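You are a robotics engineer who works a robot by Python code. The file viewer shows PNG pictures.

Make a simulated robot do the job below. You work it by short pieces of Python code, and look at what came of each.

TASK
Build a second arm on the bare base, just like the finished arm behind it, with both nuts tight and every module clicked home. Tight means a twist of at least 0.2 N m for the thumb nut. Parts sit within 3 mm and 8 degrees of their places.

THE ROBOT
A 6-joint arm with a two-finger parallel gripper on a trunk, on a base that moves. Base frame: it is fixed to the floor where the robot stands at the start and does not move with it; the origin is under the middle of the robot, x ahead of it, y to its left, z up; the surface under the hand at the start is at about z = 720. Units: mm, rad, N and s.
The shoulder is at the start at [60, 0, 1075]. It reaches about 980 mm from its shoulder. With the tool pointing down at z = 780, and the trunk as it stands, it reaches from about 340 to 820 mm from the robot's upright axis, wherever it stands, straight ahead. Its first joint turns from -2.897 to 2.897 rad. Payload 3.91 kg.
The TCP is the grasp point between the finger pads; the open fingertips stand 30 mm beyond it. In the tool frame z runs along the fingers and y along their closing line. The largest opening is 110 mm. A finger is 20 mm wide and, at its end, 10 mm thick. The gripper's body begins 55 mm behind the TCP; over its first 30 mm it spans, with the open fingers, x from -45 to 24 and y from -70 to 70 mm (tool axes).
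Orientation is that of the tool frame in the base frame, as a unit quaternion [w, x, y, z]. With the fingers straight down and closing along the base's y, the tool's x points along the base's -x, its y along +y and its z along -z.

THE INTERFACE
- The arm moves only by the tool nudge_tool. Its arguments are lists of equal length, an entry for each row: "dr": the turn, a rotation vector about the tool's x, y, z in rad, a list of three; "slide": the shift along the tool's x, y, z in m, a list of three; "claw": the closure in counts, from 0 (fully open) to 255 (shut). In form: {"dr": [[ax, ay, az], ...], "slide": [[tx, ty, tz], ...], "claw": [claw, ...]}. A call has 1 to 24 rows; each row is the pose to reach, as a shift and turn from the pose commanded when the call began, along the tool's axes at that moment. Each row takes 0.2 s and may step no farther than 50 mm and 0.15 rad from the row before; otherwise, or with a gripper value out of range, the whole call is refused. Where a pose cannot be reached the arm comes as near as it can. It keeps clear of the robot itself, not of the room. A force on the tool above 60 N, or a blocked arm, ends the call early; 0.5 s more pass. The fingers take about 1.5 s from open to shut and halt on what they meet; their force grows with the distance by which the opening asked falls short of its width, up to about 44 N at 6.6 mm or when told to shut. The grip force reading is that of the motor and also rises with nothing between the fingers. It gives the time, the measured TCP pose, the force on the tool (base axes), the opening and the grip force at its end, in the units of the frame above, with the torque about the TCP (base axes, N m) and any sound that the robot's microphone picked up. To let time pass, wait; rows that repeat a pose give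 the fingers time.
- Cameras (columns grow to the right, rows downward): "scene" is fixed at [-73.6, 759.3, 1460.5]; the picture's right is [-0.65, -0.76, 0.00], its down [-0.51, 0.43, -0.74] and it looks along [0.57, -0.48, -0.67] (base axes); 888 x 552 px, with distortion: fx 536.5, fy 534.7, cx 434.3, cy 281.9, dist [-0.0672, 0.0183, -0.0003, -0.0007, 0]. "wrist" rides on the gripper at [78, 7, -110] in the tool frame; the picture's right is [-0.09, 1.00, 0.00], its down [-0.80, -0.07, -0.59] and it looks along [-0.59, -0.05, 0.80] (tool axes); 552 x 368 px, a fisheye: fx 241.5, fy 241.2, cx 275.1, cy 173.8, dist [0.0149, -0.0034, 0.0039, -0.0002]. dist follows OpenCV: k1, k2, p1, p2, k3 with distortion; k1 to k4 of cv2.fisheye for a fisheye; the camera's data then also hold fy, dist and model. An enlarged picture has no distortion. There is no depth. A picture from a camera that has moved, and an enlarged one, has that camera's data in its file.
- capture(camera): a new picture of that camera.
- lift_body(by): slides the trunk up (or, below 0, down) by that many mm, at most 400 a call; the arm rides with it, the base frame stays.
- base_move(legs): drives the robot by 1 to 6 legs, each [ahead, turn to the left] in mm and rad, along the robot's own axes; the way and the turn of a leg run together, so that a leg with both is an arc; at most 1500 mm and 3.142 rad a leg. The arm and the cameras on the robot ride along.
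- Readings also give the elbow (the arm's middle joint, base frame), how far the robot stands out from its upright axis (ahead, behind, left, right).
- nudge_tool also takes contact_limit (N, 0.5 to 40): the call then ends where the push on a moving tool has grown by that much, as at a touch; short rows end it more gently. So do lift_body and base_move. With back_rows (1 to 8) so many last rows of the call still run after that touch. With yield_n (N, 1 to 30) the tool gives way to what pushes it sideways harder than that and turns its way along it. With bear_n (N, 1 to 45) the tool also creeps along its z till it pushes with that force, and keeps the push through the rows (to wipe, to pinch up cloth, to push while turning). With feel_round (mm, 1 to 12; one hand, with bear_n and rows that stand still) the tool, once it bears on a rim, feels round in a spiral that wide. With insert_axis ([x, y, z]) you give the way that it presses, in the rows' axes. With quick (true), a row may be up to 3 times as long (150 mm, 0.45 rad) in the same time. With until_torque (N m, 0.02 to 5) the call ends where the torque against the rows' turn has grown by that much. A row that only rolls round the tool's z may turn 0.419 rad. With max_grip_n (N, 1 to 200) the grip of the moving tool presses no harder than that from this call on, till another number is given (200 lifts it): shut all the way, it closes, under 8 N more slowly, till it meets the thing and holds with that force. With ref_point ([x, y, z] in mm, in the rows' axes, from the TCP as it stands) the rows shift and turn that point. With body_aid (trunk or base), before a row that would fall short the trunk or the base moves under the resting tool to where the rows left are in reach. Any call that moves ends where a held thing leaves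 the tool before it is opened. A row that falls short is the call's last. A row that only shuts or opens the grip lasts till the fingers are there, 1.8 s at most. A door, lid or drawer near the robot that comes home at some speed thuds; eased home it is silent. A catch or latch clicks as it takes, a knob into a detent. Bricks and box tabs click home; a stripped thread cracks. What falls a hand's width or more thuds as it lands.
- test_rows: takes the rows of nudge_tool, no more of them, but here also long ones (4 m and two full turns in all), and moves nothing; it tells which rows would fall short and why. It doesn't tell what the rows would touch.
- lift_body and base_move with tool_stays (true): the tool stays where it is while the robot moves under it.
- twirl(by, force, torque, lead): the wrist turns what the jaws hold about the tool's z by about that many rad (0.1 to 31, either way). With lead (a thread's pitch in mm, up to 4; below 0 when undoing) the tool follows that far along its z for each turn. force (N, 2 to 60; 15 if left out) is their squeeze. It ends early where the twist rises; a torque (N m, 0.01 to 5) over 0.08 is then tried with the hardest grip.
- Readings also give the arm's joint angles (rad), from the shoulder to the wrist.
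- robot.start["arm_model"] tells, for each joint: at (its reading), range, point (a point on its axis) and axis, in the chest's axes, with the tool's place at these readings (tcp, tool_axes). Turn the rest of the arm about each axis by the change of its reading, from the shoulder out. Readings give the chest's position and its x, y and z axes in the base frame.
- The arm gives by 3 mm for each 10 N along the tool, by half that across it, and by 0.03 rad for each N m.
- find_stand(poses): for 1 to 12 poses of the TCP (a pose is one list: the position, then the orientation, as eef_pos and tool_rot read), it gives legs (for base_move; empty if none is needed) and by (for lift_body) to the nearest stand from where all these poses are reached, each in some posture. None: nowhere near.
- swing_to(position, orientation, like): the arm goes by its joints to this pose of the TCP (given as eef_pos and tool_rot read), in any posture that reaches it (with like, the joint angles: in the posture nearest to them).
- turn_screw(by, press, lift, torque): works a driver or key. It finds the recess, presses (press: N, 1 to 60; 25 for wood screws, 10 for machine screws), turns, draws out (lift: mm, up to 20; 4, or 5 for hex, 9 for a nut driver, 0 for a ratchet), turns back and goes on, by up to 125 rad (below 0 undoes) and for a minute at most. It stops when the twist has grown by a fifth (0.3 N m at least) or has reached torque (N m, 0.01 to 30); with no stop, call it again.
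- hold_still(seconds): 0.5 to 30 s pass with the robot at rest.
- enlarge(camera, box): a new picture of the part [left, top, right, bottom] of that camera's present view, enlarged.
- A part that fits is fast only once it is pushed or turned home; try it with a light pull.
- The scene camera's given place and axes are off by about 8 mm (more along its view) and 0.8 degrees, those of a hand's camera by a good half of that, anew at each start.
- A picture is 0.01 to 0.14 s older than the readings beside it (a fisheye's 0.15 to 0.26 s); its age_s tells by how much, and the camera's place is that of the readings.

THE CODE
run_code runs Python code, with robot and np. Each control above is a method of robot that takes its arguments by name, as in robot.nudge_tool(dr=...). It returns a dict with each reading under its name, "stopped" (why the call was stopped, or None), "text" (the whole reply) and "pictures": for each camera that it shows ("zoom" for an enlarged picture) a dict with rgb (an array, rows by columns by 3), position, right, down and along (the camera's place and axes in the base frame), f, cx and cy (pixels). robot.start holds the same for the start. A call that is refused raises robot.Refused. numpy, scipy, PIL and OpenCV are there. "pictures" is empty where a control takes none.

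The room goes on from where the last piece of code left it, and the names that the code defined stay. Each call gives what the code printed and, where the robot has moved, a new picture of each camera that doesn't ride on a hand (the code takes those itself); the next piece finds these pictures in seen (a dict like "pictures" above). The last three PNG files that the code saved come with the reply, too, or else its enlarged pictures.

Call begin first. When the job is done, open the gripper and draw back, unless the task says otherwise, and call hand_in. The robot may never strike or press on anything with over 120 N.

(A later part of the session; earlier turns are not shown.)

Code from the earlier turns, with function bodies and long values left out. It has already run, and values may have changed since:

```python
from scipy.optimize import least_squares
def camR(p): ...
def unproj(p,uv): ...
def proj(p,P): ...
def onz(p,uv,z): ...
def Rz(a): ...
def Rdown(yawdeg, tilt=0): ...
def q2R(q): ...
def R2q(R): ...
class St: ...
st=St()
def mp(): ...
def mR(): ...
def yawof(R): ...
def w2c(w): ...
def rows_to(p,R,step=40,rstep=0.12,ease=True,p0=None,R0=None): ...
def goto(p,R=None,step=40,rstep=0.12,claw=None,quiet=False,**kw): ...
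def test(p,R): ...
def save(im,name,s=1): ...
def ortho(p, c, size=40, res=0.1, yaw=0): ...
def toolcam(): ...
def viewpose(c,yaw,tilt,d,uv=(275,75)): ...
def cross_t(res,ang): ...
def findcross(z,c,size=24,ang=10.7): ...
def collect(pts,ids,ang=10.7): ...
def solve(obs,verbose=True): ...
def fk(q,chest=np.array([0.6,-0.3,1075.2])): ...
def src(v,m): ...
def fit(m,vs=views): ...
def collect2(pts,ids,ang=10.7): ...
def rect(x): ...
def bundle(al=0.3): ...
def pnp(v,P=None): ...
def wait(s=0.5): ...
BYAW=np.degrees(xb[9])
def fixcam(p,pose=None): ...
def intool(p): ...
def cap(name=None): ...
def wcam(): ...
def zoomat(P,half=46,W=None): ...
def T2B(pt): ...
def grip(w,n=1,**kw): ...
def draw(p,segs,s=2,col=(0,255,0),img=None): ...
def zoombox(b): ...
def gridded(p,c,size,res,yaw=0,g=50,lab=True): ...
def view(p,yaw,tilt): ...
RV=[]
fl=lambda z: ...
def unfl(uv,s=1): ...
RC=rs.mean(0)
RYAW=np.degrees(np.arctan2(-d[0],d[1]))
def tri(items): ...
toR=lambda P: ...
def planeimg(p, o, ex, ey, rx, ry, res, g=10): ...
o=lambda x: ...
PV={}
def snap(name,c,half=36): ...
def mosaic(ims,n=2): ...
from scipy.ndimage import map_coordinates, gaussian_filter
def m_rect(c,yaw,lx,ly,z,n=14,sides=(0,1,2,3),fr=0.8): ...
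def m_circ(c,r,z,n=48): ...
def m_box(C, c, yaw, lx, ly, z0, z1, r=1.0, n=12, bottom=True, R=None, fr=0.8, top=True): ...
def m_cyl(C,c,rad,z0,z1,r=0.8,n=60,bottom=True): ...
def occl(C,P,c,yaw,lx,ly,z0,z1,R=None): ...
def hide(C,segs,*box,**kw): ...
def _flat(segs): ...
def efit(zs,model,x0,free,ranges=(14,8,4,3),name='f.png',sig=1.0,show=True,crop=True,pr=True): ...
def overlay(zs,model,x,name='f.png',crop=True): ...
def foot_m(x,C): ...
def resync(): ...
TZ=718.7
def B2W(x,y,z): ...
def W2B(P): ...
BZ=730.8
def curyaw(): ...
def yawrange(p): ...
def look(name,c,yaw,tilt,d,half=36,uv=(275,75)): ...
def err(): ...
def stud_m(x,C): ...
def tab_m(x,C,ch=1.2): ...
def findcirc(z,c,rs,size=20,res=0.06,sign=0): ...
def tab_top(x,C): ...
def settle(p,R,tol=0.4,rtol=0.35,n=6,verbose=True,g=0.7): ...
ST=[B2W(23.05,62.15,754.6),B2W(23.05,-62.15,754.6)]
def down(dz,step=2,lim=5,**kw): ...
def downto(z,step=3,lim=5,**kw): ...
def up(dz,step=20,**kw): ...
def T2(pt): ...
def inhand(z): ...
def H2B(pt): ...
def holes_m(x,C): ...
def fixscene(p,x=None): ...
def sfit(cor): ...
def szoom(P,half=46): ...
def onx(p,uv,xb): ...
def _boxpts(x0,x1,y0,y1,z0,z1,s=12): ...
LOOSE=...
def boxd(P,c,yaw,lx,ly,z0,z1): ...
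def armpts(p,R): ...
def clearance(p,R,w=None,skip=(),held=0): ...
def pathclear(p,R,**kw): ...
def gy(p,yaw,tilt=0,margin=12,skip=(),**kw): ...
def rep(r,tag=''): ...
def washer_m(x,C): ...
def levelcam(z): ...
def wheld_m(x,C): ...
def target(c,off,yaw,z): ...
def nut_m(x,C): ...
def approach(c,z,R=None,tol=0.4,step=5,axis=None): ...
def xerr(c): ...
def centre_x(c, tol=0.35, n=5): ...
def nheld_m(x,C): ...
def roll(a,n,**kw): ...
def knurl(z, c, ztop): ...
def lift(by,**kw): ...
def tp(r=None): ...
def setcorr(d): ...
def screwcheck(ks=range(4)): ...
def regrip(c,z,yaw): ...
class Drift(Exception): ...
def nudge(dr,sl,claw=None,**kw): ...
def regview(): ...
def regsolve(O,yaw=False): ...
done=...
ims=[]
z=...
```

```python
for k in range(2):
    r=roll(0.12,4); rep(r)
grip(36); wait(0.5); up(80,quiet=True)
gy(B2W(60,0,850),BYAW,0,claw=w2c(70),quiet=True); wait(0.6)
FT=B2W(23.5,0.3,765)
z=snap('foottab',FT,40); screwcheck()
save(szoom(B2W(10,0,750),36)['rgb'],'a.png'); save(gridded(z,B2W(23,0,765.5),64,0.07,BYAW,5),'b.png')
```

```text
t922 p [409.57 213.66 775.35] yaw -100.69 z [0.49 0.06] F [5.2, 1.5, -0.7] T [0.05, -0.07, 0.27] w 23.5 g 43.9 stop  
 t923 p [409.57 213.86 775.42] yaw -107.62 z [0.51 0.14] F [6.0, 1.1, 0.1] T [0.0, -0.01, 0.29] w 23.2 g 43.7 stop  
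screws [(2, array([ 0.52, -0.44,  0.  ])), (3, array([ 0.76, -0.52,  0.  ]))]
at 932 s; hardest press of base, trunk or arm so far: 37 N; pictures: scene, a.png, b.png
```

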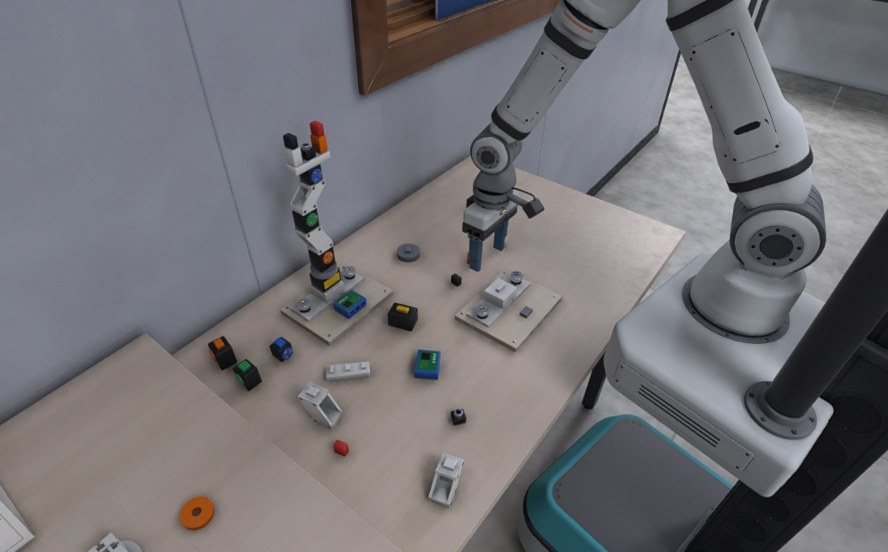

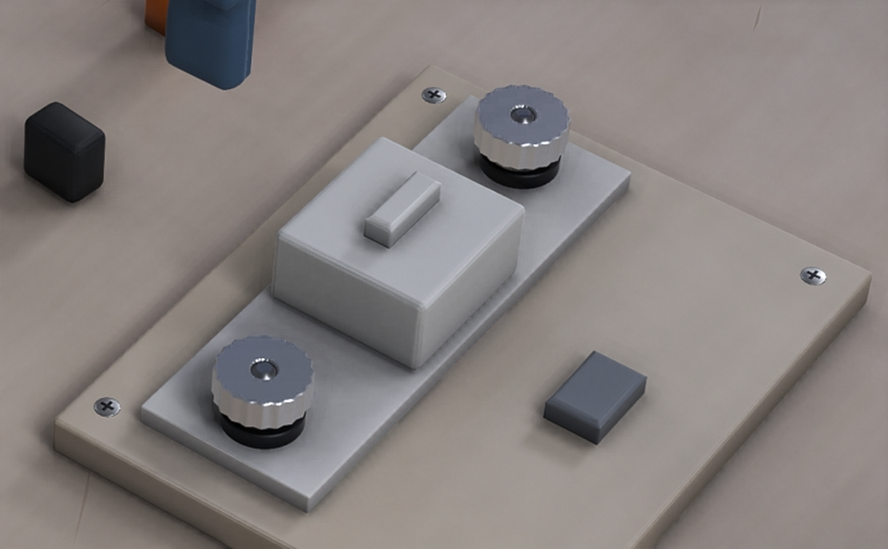

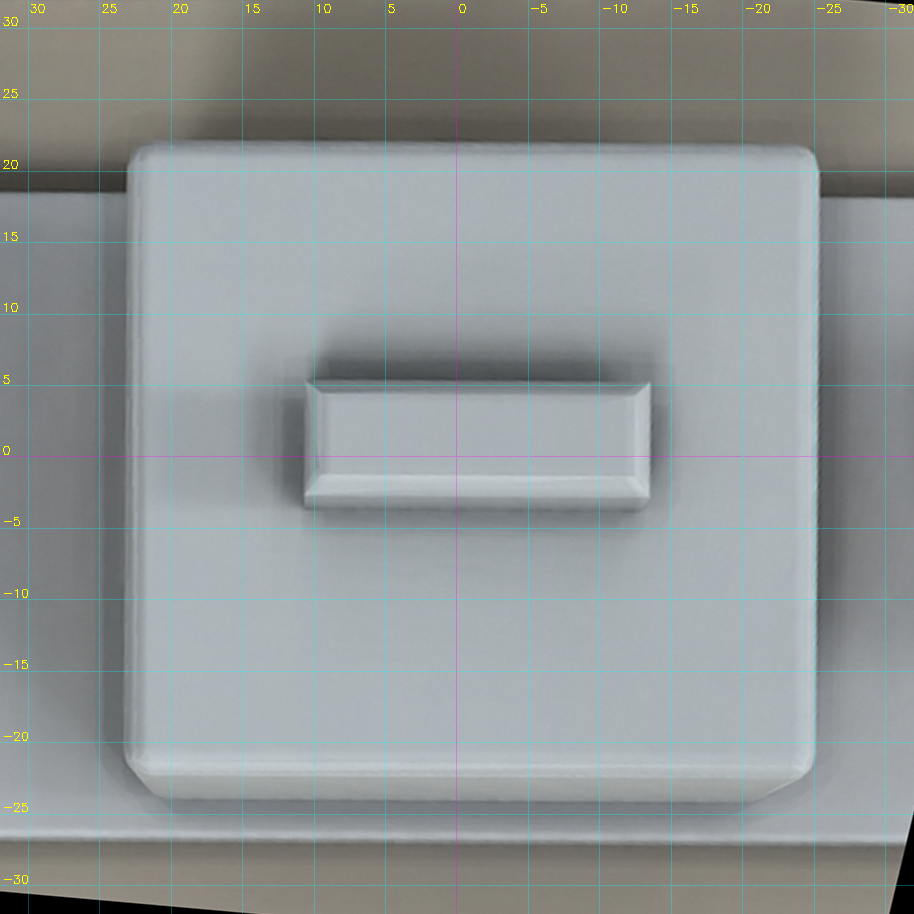

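```python
def body_m(x,C):
    c=(x['x'],x['y']); z0=x['z0']; z1=z0+x['h']
    b=m_box(C,c,x['yaw'],x['lx'],x['ly'],z0,z1,x.get('r',1.5),bottom=x.get('bot',1)>0)
    if 'tx' in x:
        tb=(c,x['yaw'],x['tx'],x['ty'],z1,z1+x['th']-1.2)
        b=hide(C,b,c,x['yaw'],x['tx']+1,x['ty']+1,z1,z1+x['th']+.5)+m_box(C,*tb,r=0.0,bottom=False)
    if 'w' in x:   # held: drop what the fingers hide
        for sg in(-1,1): b=hide(C,b,(0,sg*(x['w']/2+7)),0,23,16,-31,60)
    return b
gy((400,330,850),43,0,quiet=True)
look('ctrl',(391,365,730),133,0,240,50)
look('ctrl',(391,365,730),43,0,215,55)
zs=szoom((391,365,728),20)
xc=efit(PV['ctrl']+[zs],body_m,dict(x=391,y=365,yaw=43,lx=42,ly=52,z0=TZ,h=16,r=1.5),'x y yaw lx ly h',ranges=(30,20,10,5,3))
```

```text
{'x': 390.45, 'y': 367.4, 'yaw': 43.12, 'lx': 41.27, 'ly': 50.99, 'z0': 718.7, 'h': 20.11, 'r': 1.5} med px 0.79 n 216
at 942 s; hardest press of base, trunk or arm so far: 37 N; pictures: scene, f.png
```

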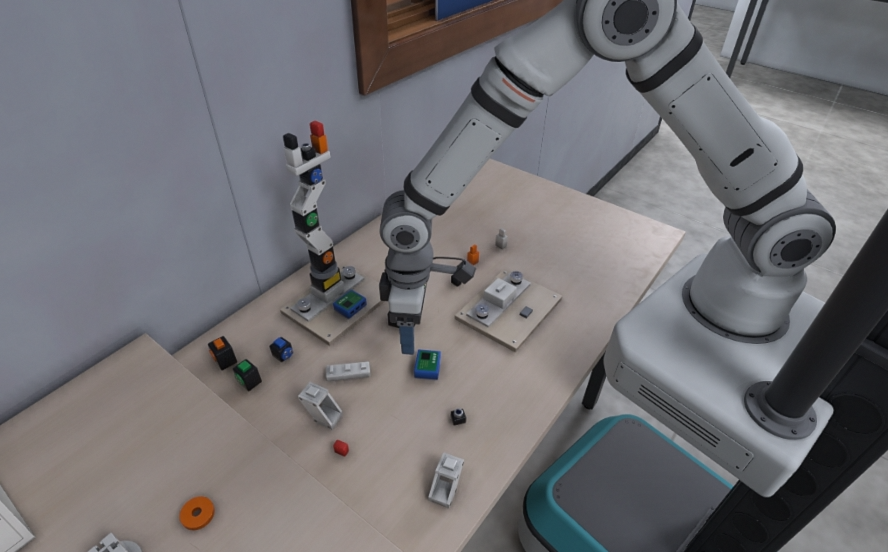

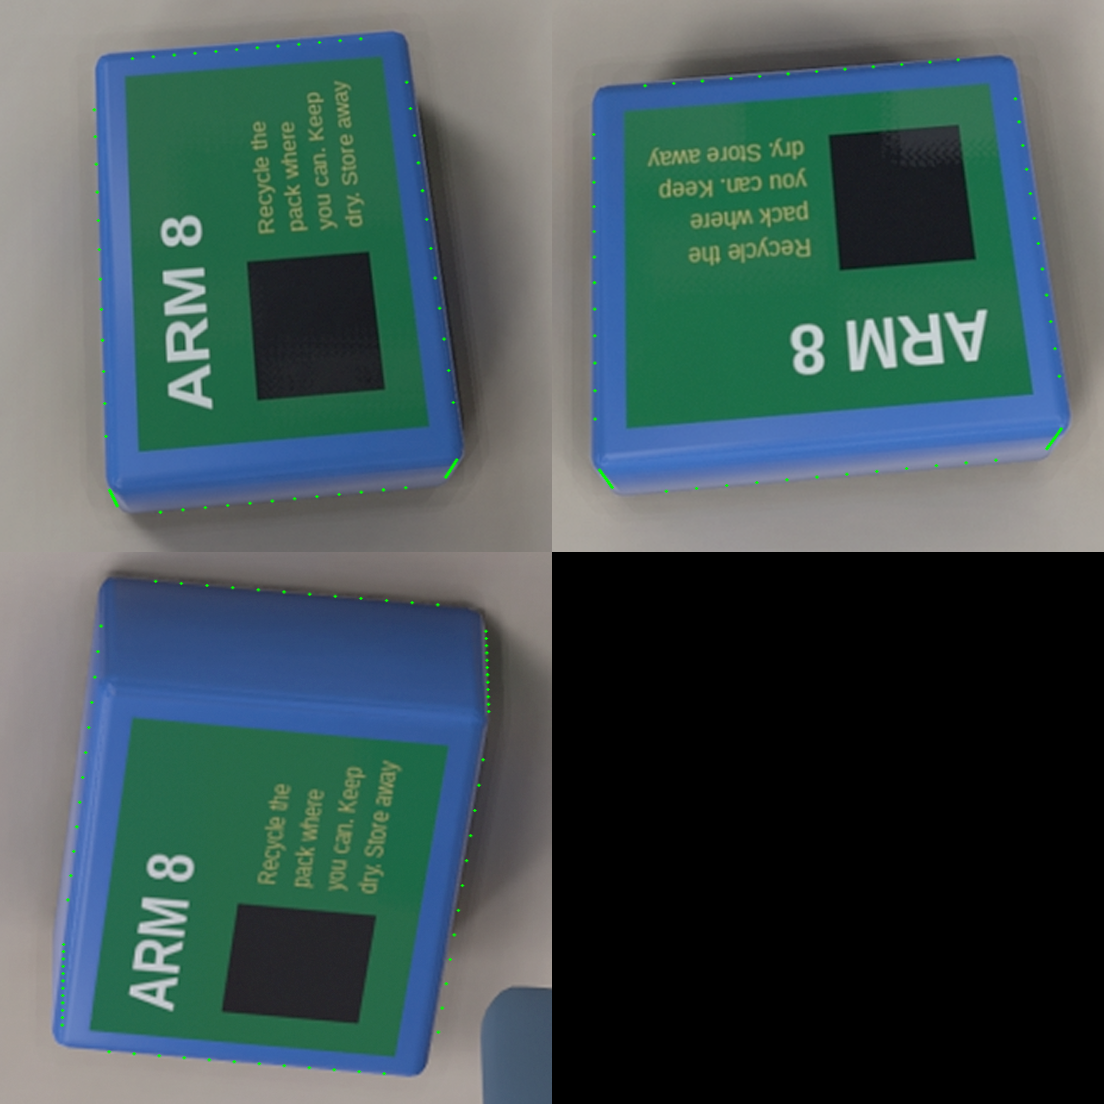

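```python
def efit(zs,model,x0,free,ranges=(14,8,4,3),name='f.png',sig=1.0,show=True,crop=True,pr=True,vo=None):
    x=dict(x0); free=free.split() if isinstance(free,str) else free; nf=len(free)
    if vo is None: vo=len(zs)>1 and not all(np.allclose(z['position'],zs[0]['position']) for z in zs)
    G=[gaussian_filter(np.sqrt(z['rgb'].astype(np.float32)),(sig,sig,0)) for z in zs]
    off=np.zeros(2*len(zs) if vo else 0); sd=np.repeat([0.5 if 'tcp' in z else 1.2 for z in zs],2) if vo else np.zeros(0)
    def cams(off):
        if not vo: return zs
        return [dict(z,position=z['position']+np.r_[off[2*i:2*i+2],0]) for i,z in enumerate(zs)]
    for rg in ranges:
        for it in range(2):
            M=[]
            for z,g in zip(cams(off),G):
                P,T,ok=_flat(model(x,z['position'])); uv=proj(z,P); t=proj(z,P+T*0.1)-uv
                t/=np.linalg.norm(t,axis=1,keepdims=True)+1e-12; nrm=np.c_[-t[:,1],t[:,0]]
                H,W_=g.shape[:2]; ok=ok&(uv[:,0]>rg+3)&(uv[:,0]<W_-rg-3)&(uv[:,1]>rg+3)&(uv[:,1]<H-rg-3)
                s=np.arange(-rg-1,rg+1.01,0.25); prof=0
                for k in(-3,-1.5,0,1.5,3):
                    Q=uv[:,None,:]+k*t[:,None,:]+s[None,:,None]*nrm[:,None,:]
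                    prof=prof+np.stack([map_coordinates(g[...,ch],[Q[...,1],Q[...,0]],order=1,mode='nearest') for ch in range(3)],-1)/5
                gr=np.linalg.norm(prof[:,8:]-prof[:,:-8],axis=2); ss=s[4:-4]
                j=(gr*np.exp(-0.5*(ss/(rg*0.9))**2)).argmax(1); w=np.clip(gr[np.arange(len(j)),j]/0.6,0,1)*ok
                M.append((uv+ss[j][:,None]*nrm,nrm,w))
            fs=max(0.7,rg/5)
            def res(v):
                y=dict(x); y.update(zip(free,v[:nf])); out=[]
                for z,(q,nrm,w) in zip(cams(v[nf:]),M):
                    P,_,ok=_flat(model(y,z['position'])); e=np.clip(((proj(z,P)-q)*nrm).sum(1),-60,60)
                    out.append(np.sign(e)*fs*np.sqrt(np.log1p((e/fs)**2))*w)
                return np.r_[np.concatenate(out),(v[:nf]-[x0[k] for k in free])*0.05,v[nf:]/sd*1.0]
            s_=least_squares(res,np.r_[[x[k] for k in free],off],x_scale='jac',max_nfev=30)
            x.update(zip(free,map(float,s_.x[:nf]))); off=s_.x[nf:]
    w=np.concatenate([m[2] for m in M]); r=s_.fun[:len(w)]
    if pr: print({k:round(float(v),2) for k,v in x.items()},'med px %.2f'%np.median(abs(r[w>0.3])),'n',(w>0.3).sum(),'off',off)
    if show: overlay(cams(off),model,x,name,crop)
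    return x
xc=efit(PV['ctrl']+[zs],body_m,xc,'x y yaw lx ly h r',ranges=(12,8,5,3))
c=RC+Rz(np.radians(RYAW))@[-39,0,0]
zr=szoom(c+[0,0,8],20)
xr=efit([RV[6],zr],body_m,dict(xc,x=c[0],y=c[1],yaw=RYAW,z0=BZ),'x y yaw',ranges=(12,8,5,3),name='a.png'); print(toR(np.array([xr['x'],xr['y'],0])))
```

```text
{'x': 390.6, 'y': 367.73, 'yaw': 42.72, 'lx': 42.15, 'ly': 52.21, 'z0': 718.7, 'h': 19.62, 'r': 2.39} med px 0.24 n 216 off [ 0.16 -0.44 -0.22  0.29  0.38  0.87]
{'x': 597.13, 'y': 390.44, 'yaw': 11.06, 'lx': 42.15, 'ly': 52.21, 'z0': 730.8, 'h': 19.62, 'r': 2.39} med px 0.45 n 144 off [-0.14 -0.01  0.79  0.05]
[-37.77  -0.01   0.  ]
at 942 s; hardest press of base, trunk or arm so far: 37 N; pictures: f.png, a.png
```

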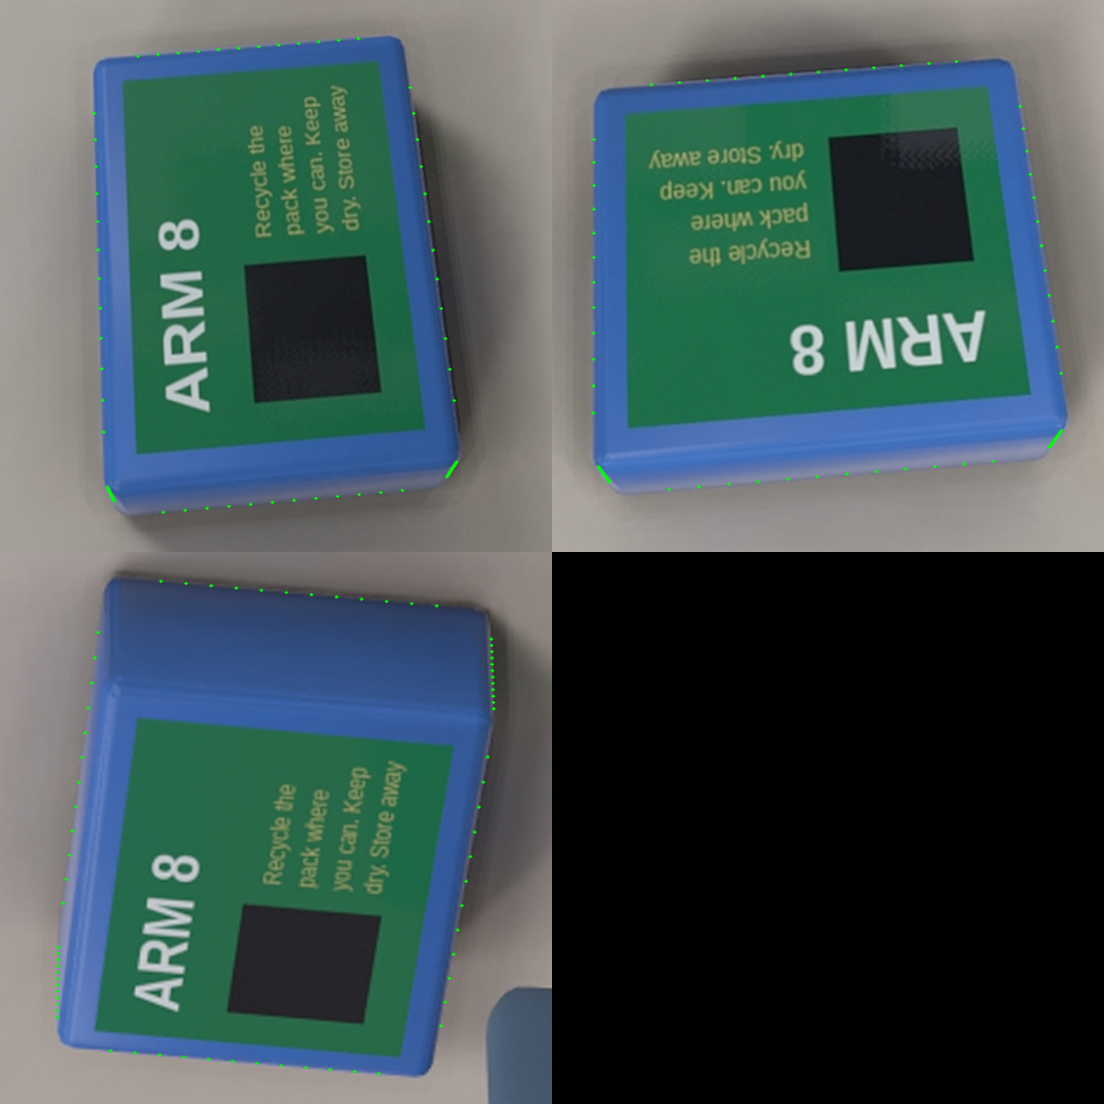

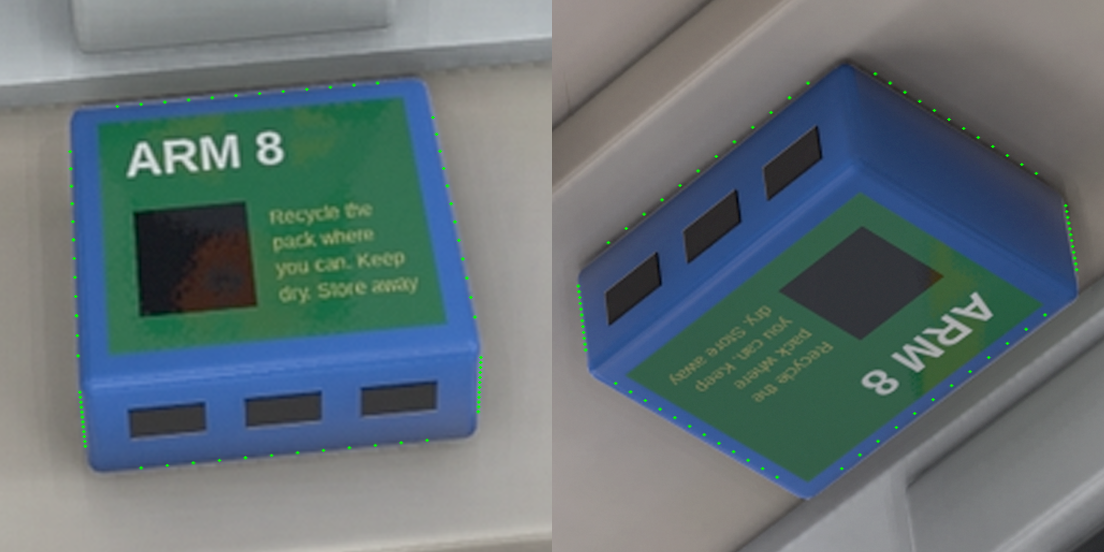

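```python
def pick(name,c,tyaw,ztip,ztop,w,force=200):
    # ztip: height of the fingertips at the grip; ztop: highest point of the part
    LOOSE.pop(name,None)
    zh=max(ztop+38,ztip+45)
    gy((c[0],c[1],max(st.p[2],zh+10)),tyaw,0,claw=w2c(w),quiet=True,margin=5)
    cl=clearance(np.array([c[0],c[1],ztip+30]),Rdown(tyaw),skip=['table']); print('clear at grip',cl); assert cl[0]>1.5
    goto((c[0],c[1],zh),Rdown(tyaw),step=15,quiet=True); wait(0.5)
    approach(c,zh-2)
    r=downto(ztip+30,step=3,lim=4,quiet=True); assert not r['stopped']; wait(0.5); centre_x(c,tol=0.5)
    r=grip(0,max_grip_n=force); rep(r,'grip'); rep(wait(0.5)); st.gz=tp()[0][2]; st.gp=tp(); st.held=st.gz-TZ
    up(4,step=2,quiet=True); r=up(50,step=15,quiet=True); rep(wait(0.6),'lifted')
def heldfit(x,model=None,half=50,free='x y yaw',**kw):
    z=levelcam(zoomat(H2B((0,0,TZ-st.gz+x['h']/2)),half)); st.hz=z
    x0=dict(x,x=0,y=0,yaw=0,z0=TZ-st.gz,w=st.last['width']+1); x0.update(kw)
    return efit([z],model or body_m,x0,free,ranges=(25,15,8,5,3),crop=False)
pick('ctrl',(xc['x'],xc['y']),xc['yaw'],TZ+3,739,64)
xh=heldfit(xc,half=60)
```

```text
clear at grip (np.float64(45.7030481237929), 'yellow')
centred 0 [ 0.25 -0.43]
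grip t950 p [390.56 368.37 751.23] yaw 42.76 z [ 0.09 -0.29] F [0.2, -0.5, -0.5] T [-0.02, -0.01, 0.03] w 51.1 g 43.0 stop  mean force: [0.12, 0.18, 0.0]
 t950 p [390.93 368.04 751.23] yaw 42.70 z [ 0.09 -0.29] F [-1.0, 0.4, 0.2] T [0.0, 0.02, 0.01] w 51.1 g 43.8 stop  mean force: [0.55, 0.03, -0.14]
lifted t954 p [391.42 369.21 805.56] yaw 42.63 z [ 0.13 -0.25] F [-0.7, -0.8, -0.8] T [0.02, 0.0, 0.0] w 51.1 g 43.8 stop  mean force: [-0.02, 0.35, -0.29]
{'x': 0.89, 'y': -0.21, 'yaw': -0.08, 'lx': 42.15, 'ly': 52.21, 'z0': -32.53, 'h': 19.62, 'r': 2.39, 'w': 52.1} med px 0.31 n 53 off []
at 954 s; hardest press of base, trunk or arm so far: 37 N; pictures: scene, f.png
```

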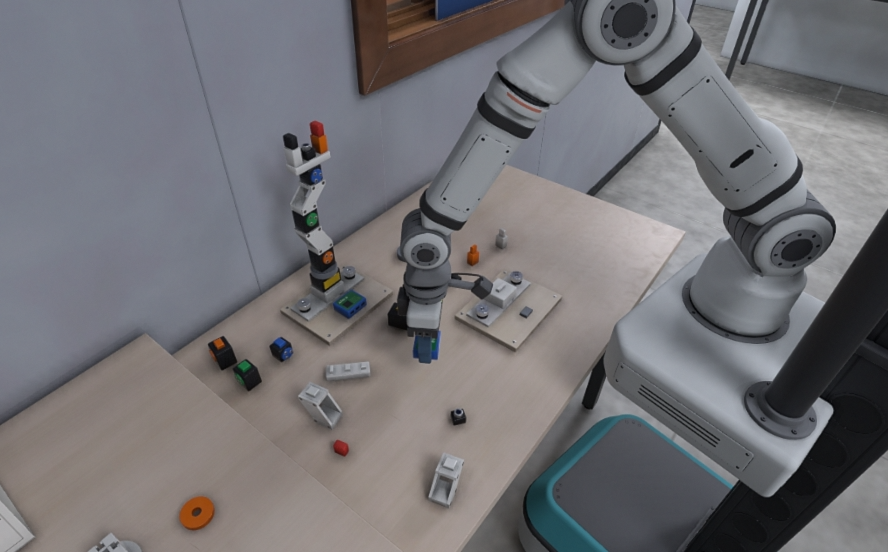

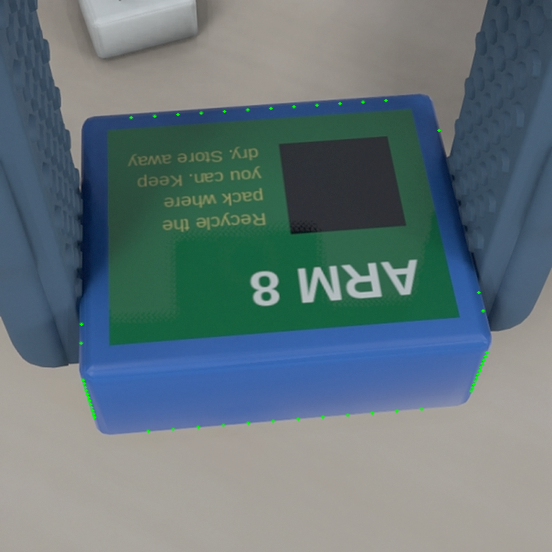

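```python
def hover(c,tyaw,zseat,off,gap=9,above=35,tol=0.45,tilt=0):
    st.tg=target(c,off,tyaw,zseat+st.held); st.tR=Rdown(tyaw,tilt)
    p=st.tg+[0,0,gap]
    gy([p[0],p[1],max(p[2]+above,st.p[2]-60)],tyaw,tilt,quiet=True,margin=8)
    goto(p+[0,0,6],step=12,quiet=True); wait(0.5)
    e=st.tg-tp()[0]; goto([st.p[0]+e[0]*.7,st.p[1]+e[1]*.7,p[2]],step=2,quiet=True); wait(0.5)
    settle(p,st.tR,tol=tol,rtol=0.5)
def state(tag=''):
    P,R=tp(); e=Rz(np.radians(BYAW)).T@(P-st.tg); print(tag,'off(board axes)',e,'dyaw %.2f'%((yawof(R)-yawof(st.tR)+180)%360-180),'F',st.last.get('mean force'),'w',st.last['width'])
    return e
def lower(to=-1.5,lim=6,step=0.7):
    r=downto(st.tg[2]+to,step=step,lim=lim); wait(0.5); return state('lower')
hover(B2W(-39.1,0.1,0),BYAW+180,BZ,(1.1,xh['y']))
screwcheck()
lower()
save(szoom(B2W(-39,0,745),22)['rgb'],'a.png')
```

```text
Traceback (most recent call last):
  File "code68", line 14, in <module>
    hover(B2W(-39.1,0.1,0),BYAW+180,BZ,(1.1,xh['y']))
    ~~~~~^^^^^^^^^^^^^^^^^^^^^^^^^^^^^^^^^^^^^^^^^^^^
  File "code68", line 5, in hover
    gy([p[0],p[1],max(p[2]+above,st.p[2]-60)],tyaw,tilt,quiet=True,margin=8)
    ~~^^^^^^^^^^^^^^^^^^^^^^^^^^^^^^^^^^^^^^^^^^^^^^^^^^^^^^^^^^^^^^^^^^^^^^
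  File "code36", line 39, in gy
    c=pathclear(p,R,skip=skip,held=st.held,w=w); assert c[0]>margin,('clearance',c)
                                                        ^^^^^^^^^^^
AssertionError: ('clearance', (np.float64(6.558957467993422), 'tower'))
at 954 s; hardest press of base, trunk or arm so far: 37 N; pictures: scene
```

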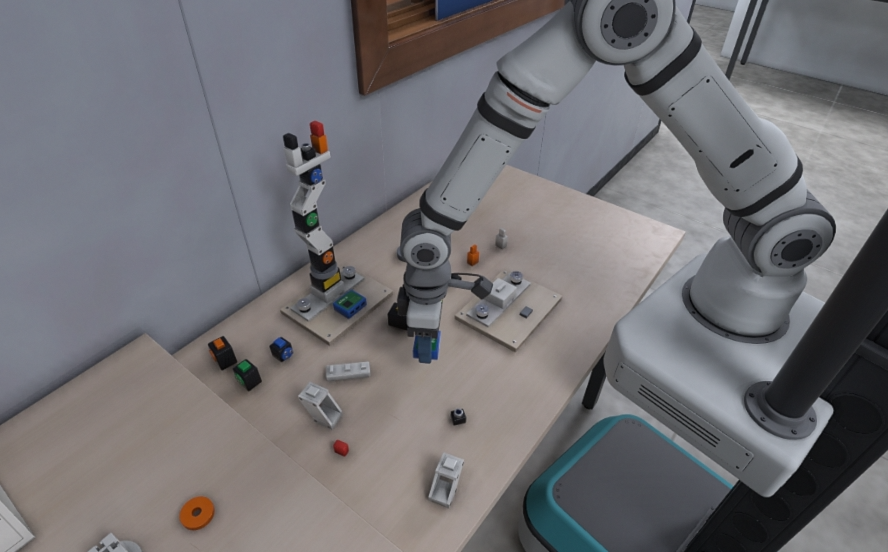

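```python
up(35,quiet=True)
hover(B2W(-39.1,0.1,0),BYAW+180,BZ,(1.1,xh['y']),above=60)
screwcheck()
lower()
save(szoom(B2W(-39,0,745),22)['rgb'],'a.png')
```

```text
NEAR SINGULAR [-0.438, 0.634, 0.0, 2.44, 0.023, 0.068, -2.922]
NEAR SINGULAR [-0.438, 0.632, 0.0, 2.436, 0.023, 0.073, -2.92]
NEAR SINGULAR [-0.436, 0.635, 0.0, 2.44, 0.024, 0.066, -2.923]
NEAR SINGULAR [-0.438, 0.63, 0.0, 2.438, 0.024, 0.073, -2.922]
settled 3 [-0.2  -0.39 -0.88] [-0.1  -0.02 -0.24]
screws [(0, array([0.76, 0.28, 0.  ])), (1, array([0.52, 0.92, 0.  ])), (2, array([1.  , 1.08, 0.  ]))]
NEAR SINGULAR [-0.436, 0.661, 0.0, 2.431, 0.082, 0.049, -2.979]
goto t972 p [360.85 141.51 763.39] yaw -169.02 z [-0.07  0.23] F [0.0, -2.1, 0.4] T [0.19, -0.01, 0.01] w 51.1 g 43.6 stop stopped in row 18: the force on the tool changed by as much as was asked; the commanded po heard: snap
lower off(board axes) [0.63 0.21 0.06] dyaw 0.19 F [-0.34, -1.71, 0.13] w 51.1
at 972 s; hardest press of base, trunk or arm so far: 37 N; pictures: scene, a.png
```

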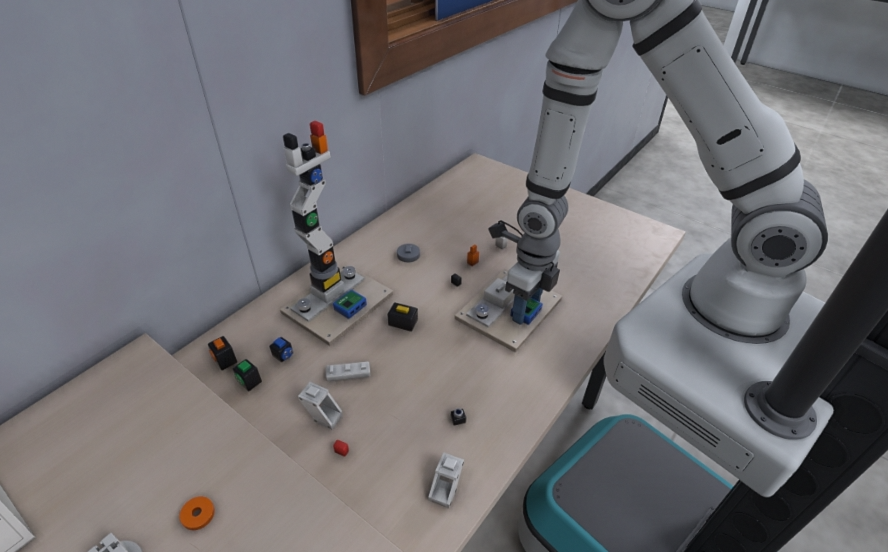

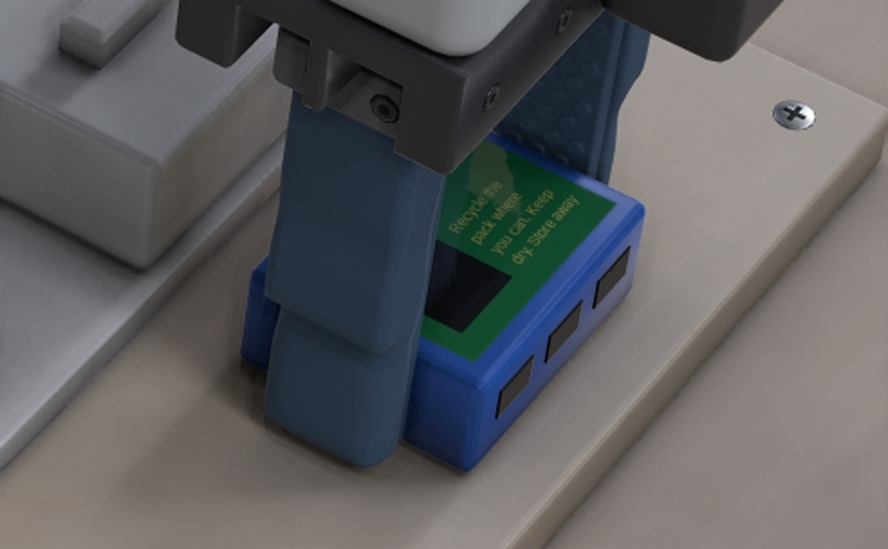

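```python
def press(lim=12,dz=6):
    r=goto(st.p-[0,0,dz],step=0.7,contact_limit=lim); wait(0.5); return state('press')
def pull(lim=3,dz=4):
    z0=tp()[0][2]
    r=goto(st.p+[0,0,dz],step=0.5,contact_limit=lim); wait(0.5); e=state('pull'); return r['stopped'] is not None and e[2]<1.5
press(10,4)
if st.last['mean force'][2]>3: goto(st.p+[0,0,st.last['mean force'][2]*0.3],quiet=True); wait(0.5); state()
print('held fast:',pull())
```

```text
NEAR SINGULAR [-0.438, 0.66, 0.0, 2.431, 0.051, 0.045, -2.946]
goto t974 p [361.77 142.18 763.7 ] yaw -169.03 z [0.22 0.27] F [2.0, -2.2, 2.0] T [0.33, 0.16, 0.02] w 51.1 g 43.4 stop stopped in row 6: the force on the tool changed by as much as was asked; the commanded pos 
press off(board axes) [0.56 0.46 0.08] dyaw 0.07 F [3.13, -0.73, 3.09] w 51.1
NEAR SINGULAR [-0.44, 0.66, 0.0, 2.435, 0.014, 0.04, -2.909]
 off(board axes) [ 0.47 -0.28 -0.06] dyaw 0.24 F [6.61, 2.14, 4.75] w 51.1
NEAR SINGULAR [-0.44, 0.66, 0.0, 2.435, -0.009, 0.038, -2.885]
goto t976 p [361.03 140.9  763.47] yaw -168.97 z [0.44 0.2 ] F [2.7, -2.2, 3.8] T [0.25, 0.18, 0.0] w 51.1 g 43.9 stop stopped in row 1: the force on the tool changed by as much as was asked; the commanded pos 
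pull off(board axes) [ 0.69 -0.41  0.14] dyaw 0.18 F [2.87, -1.39, 3.5] w 51.1
held fast: True
at 976 s; hardest press of base, trunk or arm so far: 37 N; pictures: scene
```

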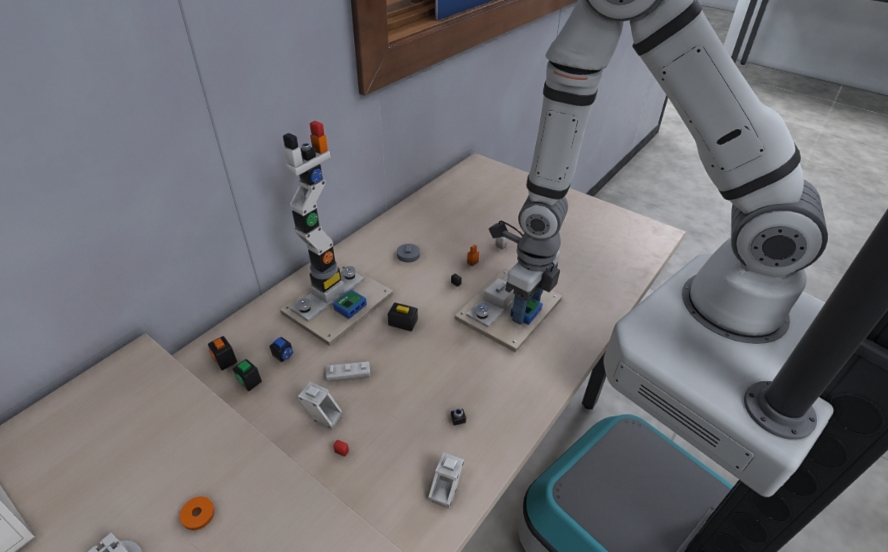

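```python
def pull(fmax=2.5,n=5,step=1.1):
    z0=tp()[0][2]
    for i in range(n):
        r=goto(st.p+[0,0,step],quiet=True); 
        if 'heard' in r['text']: rep(r)
        wait(0.5); e=state('pull'); 
        if st.last['mean force'][2]<-fmax-st.wt: return True
        if tp()[0][2]-z0>2.2: return False
    return False
st.wt=0.4
ok=pull(); print('held fast:',ok)
```

```text
NEAR SINGULAR [-0.44, 0.66, 0.0, 2.435, -0.002, 0.04, -2.894]
pull off(board axes) [ 0.84 -0.24  0.04] dyaw 0.24 F [0.91, -0.94, -5.53] w 51.1
held fast: True
at 977 s; hardest press of base, trunk or arm so far: 37 N; pictures: scene
```

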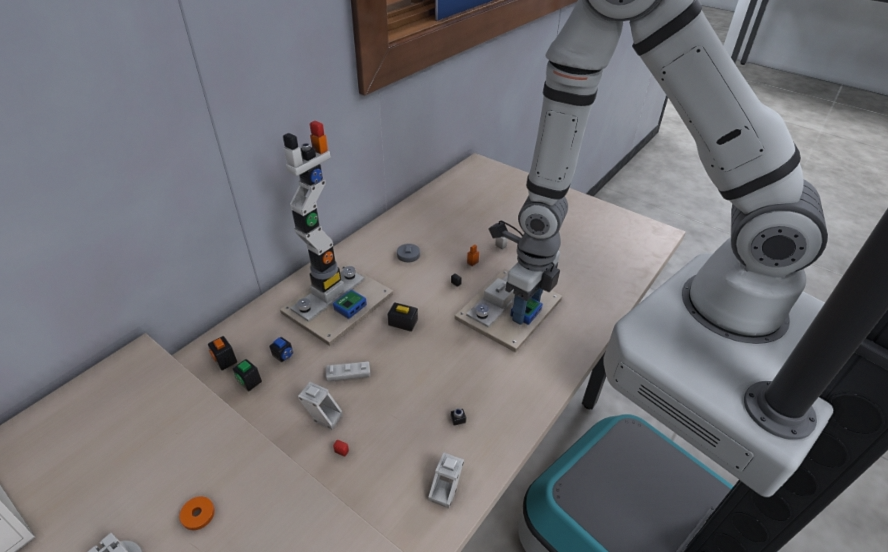

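```python
def release(w,dz=45):
    grip(w); rep(wait(0.5),'released'); st.held=0
    up(10,step=3,quiet=True); up(dz,step=15,quiet=True)
release(62,70)
gy((470,260,880),119.5,0,claw=w2c(64),quiet=True)
look('yellow',(508,328,738),119.5,-12,240,45)
look('yellow',(508,328,738),29.5,5,250,45)
zs=szoom((508,328,735),22)
xy=efit(PV['yellow']+[zs],body_m,dict(x=508,y=328,yaw=119.5,lx=36,ly=49,z0=TZ,h=34,r=2,tx=11,ty=22,th=6),'x y yaw lx ly h tx ty',ranges=(30,20,10,5,3))
```

```text
NEAR SINGULAR [-0.44, 0.661, 0.0, 2.433, -0.003, 0.038, -2.892]
released t979 p [361.36 141.24 763.26] yaw -168.97 z [0.39 0.17] F [0.5, -1.1, 0.0] T [0.01, 0.01, 0.01] w 62.2 g 0.2 stop  mean force: [-0.01, -0.14, 0.02]
NEAR SINGULAR [-0.44, 0.625, 0.0, 2.442, -0.002, 0.066, -2.894]
{'x': 506.22, 'y': 331.08, 'yaw': 118.98, 'lx': 35.62, 'ly': 48.86, 'z0': 718.7, 'h': 35.39, 'r': 2.0, 'tx': 10.05, 'ty': 22.16, 'th': 6.0} med px 0.24 n 372 off [ 0.21  0.09 -0.28 -0.17  0.4   0.46]
at 991 s; hardest press of base, trunk or arm so far: 37 N; pictures: scene, f.png
```

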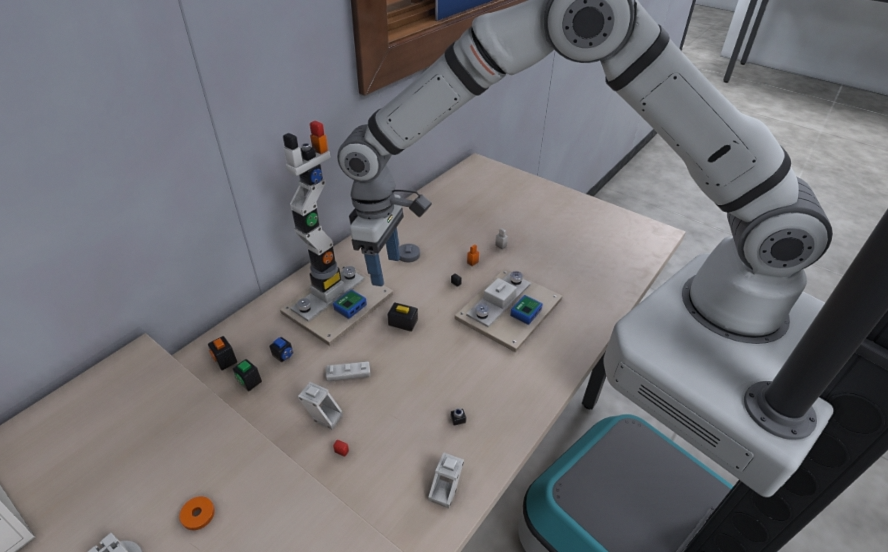

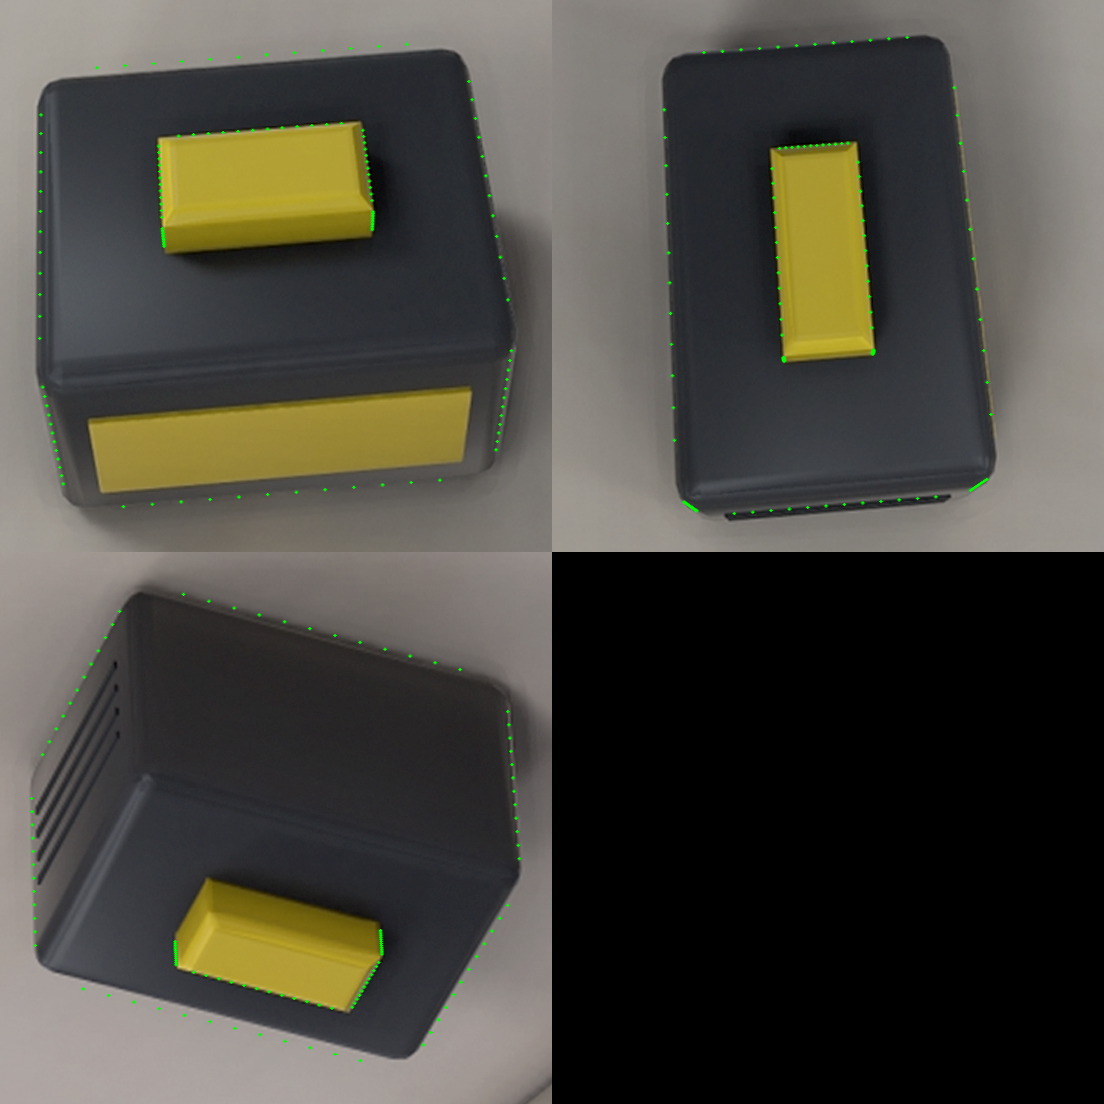

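```python
xy=efit(PV['yellow']+[zs],body_m,dict(xy,h=33.5,th=8,r=2.4),'x y yaw lx ly h tx ty th',ranges=(10,6,4,3),name='a.png')
pick('yellow',(xy['x'],xy['y']),xy['yaw'],TZ+8,761,62)
xh=heldfit(xy,half=60)
```

```text
{'x': 506.27, 'y': 331.08, 'yaw': 119.16, 'lx': 35.83, 'ly': 49.42, 'z0': 718.7, 'h': 33.97, 'r': 2.4, 'tx': 10.07, 'ty': 22.11, 'th': 7.52} med px 0.22 n 384 off [ 0.22  0.14 -0.3  -0.21  0.46  0.39]
clear at grip (np.float64(21.137467366174974), 'refbase')
centred 3 [0.27 0.02]
grip t1006 p [506.03 330.67 756.9 ] yaw 119.24 z [-0.13 -0.09] F [-0.2, 0.0, 0.2] T [0.02, 0.0, 0.03] w 49.4 g 43.6 stop  mean force: [-0.02, 0.1, 0.28]
 t1006 p [506.15 330.51 756.9 ] yaw 119.34 z [-0.09 -0.14] F [0.8, 0.2, -0.3] T [-0.01, 0.01, -0.01] w 49.4 g 43.4 stop  mean force: [-0.18, 0.13, -0.12]
lifted t1010 p [506.76 331.22 810.24] yaw 119.24 z [-0.08 -0.06] F [-0.6, 0.1, -1.2] T [-0.01, -0.01, -0.01] w 49.4 g 43.4 stop  mean force: [-0.07, -0.08, -0.4]
{'x': -0.06, 'y': 0.06, 'yaw': -0.15, 'lx': 35.83, 'ly': 49.42, 'z0': -38.2, 'h': 33.97, 'r': 2.4, 'tx': 10.07, 'ty': 22.11, 'th': 7.52, 'w': 50.4} med px 0.42 n 110 off []
at 1010 s; hardest press of base, trunk or arm so far: 37 N; pictures: scene, a.png, f.png
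```

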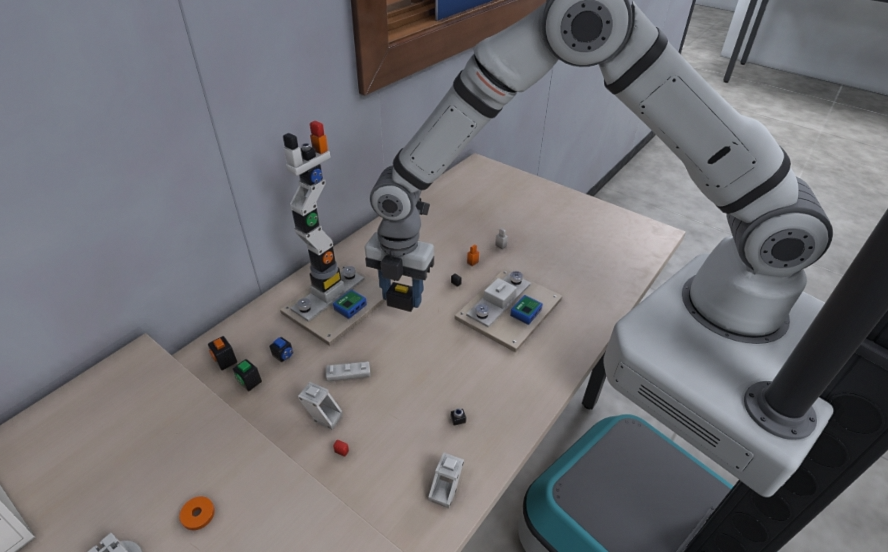

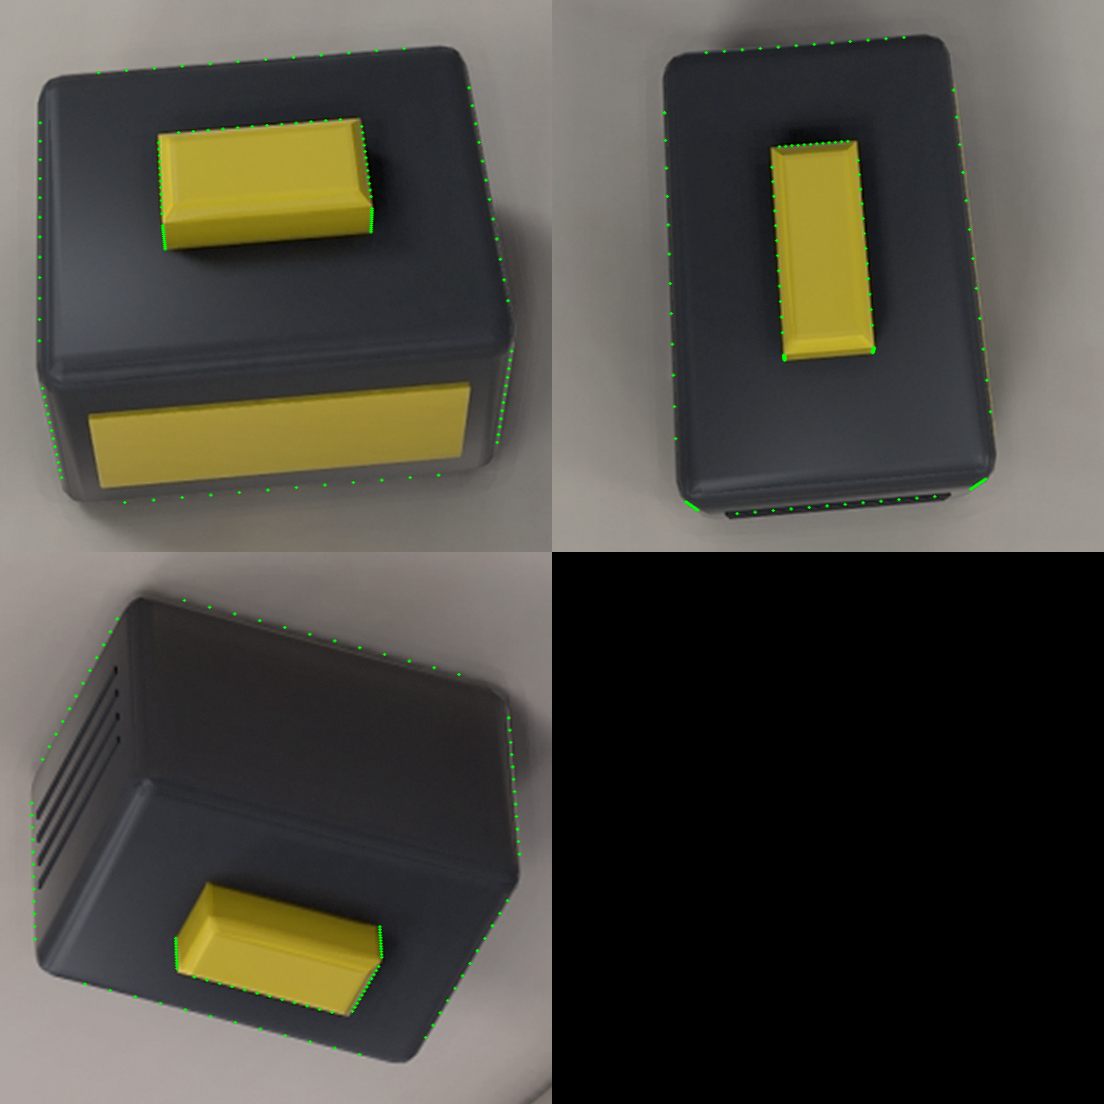

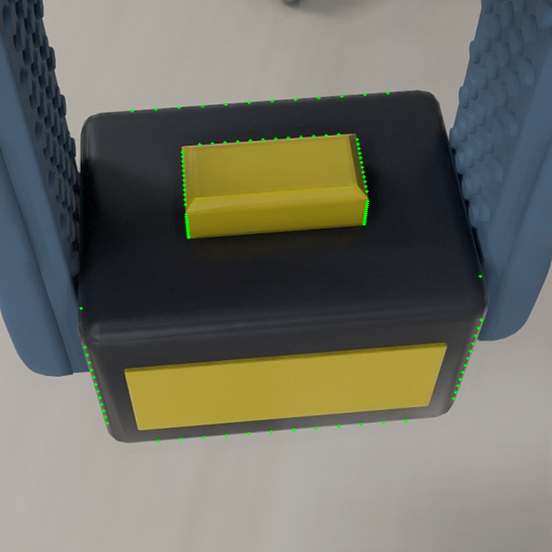

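```python
def tabs_m(x,C):
    return m_box(C,(x['x'],x['y']),x['yaw'],x['tx'],x['ty'],x['z']-6,x['z']-1.2,0.0,bottom=False)
def tablook(c,ztab,tx,ty,tyaw=None,offs=(55,38),gap=22,half=24,yaw=None):
    tyaw=BYAW if tyaw is None else tyaw; u=Rz(np.radians(tyaw))[:,0]; zs=[]
    zt=max(ztab,st.tower)+gap+max(st.held,32)
    if st.p[2]<zt: up(zt-st.p[2],quiet=True)
    for o_ in offs:
        p=np.r_[c[:2],0]+u*o_; p[2]=zt
        gy(p,tyaw,0,quiet=True,margin=8,step=30); wait(0.6); zs.append(zoomat(np.r_[c[:2],ztab-2],half))
    st.tz=zs
    x=efit(zs,tabs_m,dict(x=c[0],y=c[1],yaw=BYAW if yaw is None else yaw,tx=tx,ty=ty,z=ztab),'x y yaw',ranges=(24,16,8,5,3),name='t.png')
    print('tab in board',W2B([x['x'],x['y'],ztab])); return x
up(35,quiet=True)
xt=tablook(B2W(23.8,-1,0),767.8,8,24,gap=35)
```

```text
{'x': 422.43, 'y': 152.02, 'yaw': 10.16, 'tx': 8.0, 'ty': 24.0, 'z': 767.8} med px 0.43 n 120 off [ 0.05  0.17 -0.05 -0.17]
tab in board [ 25.08  -1.21 767.8 ]
at 1017 s; hardest press of base, trunk or arm so far: 37 N; pictures: scene, t.png
```

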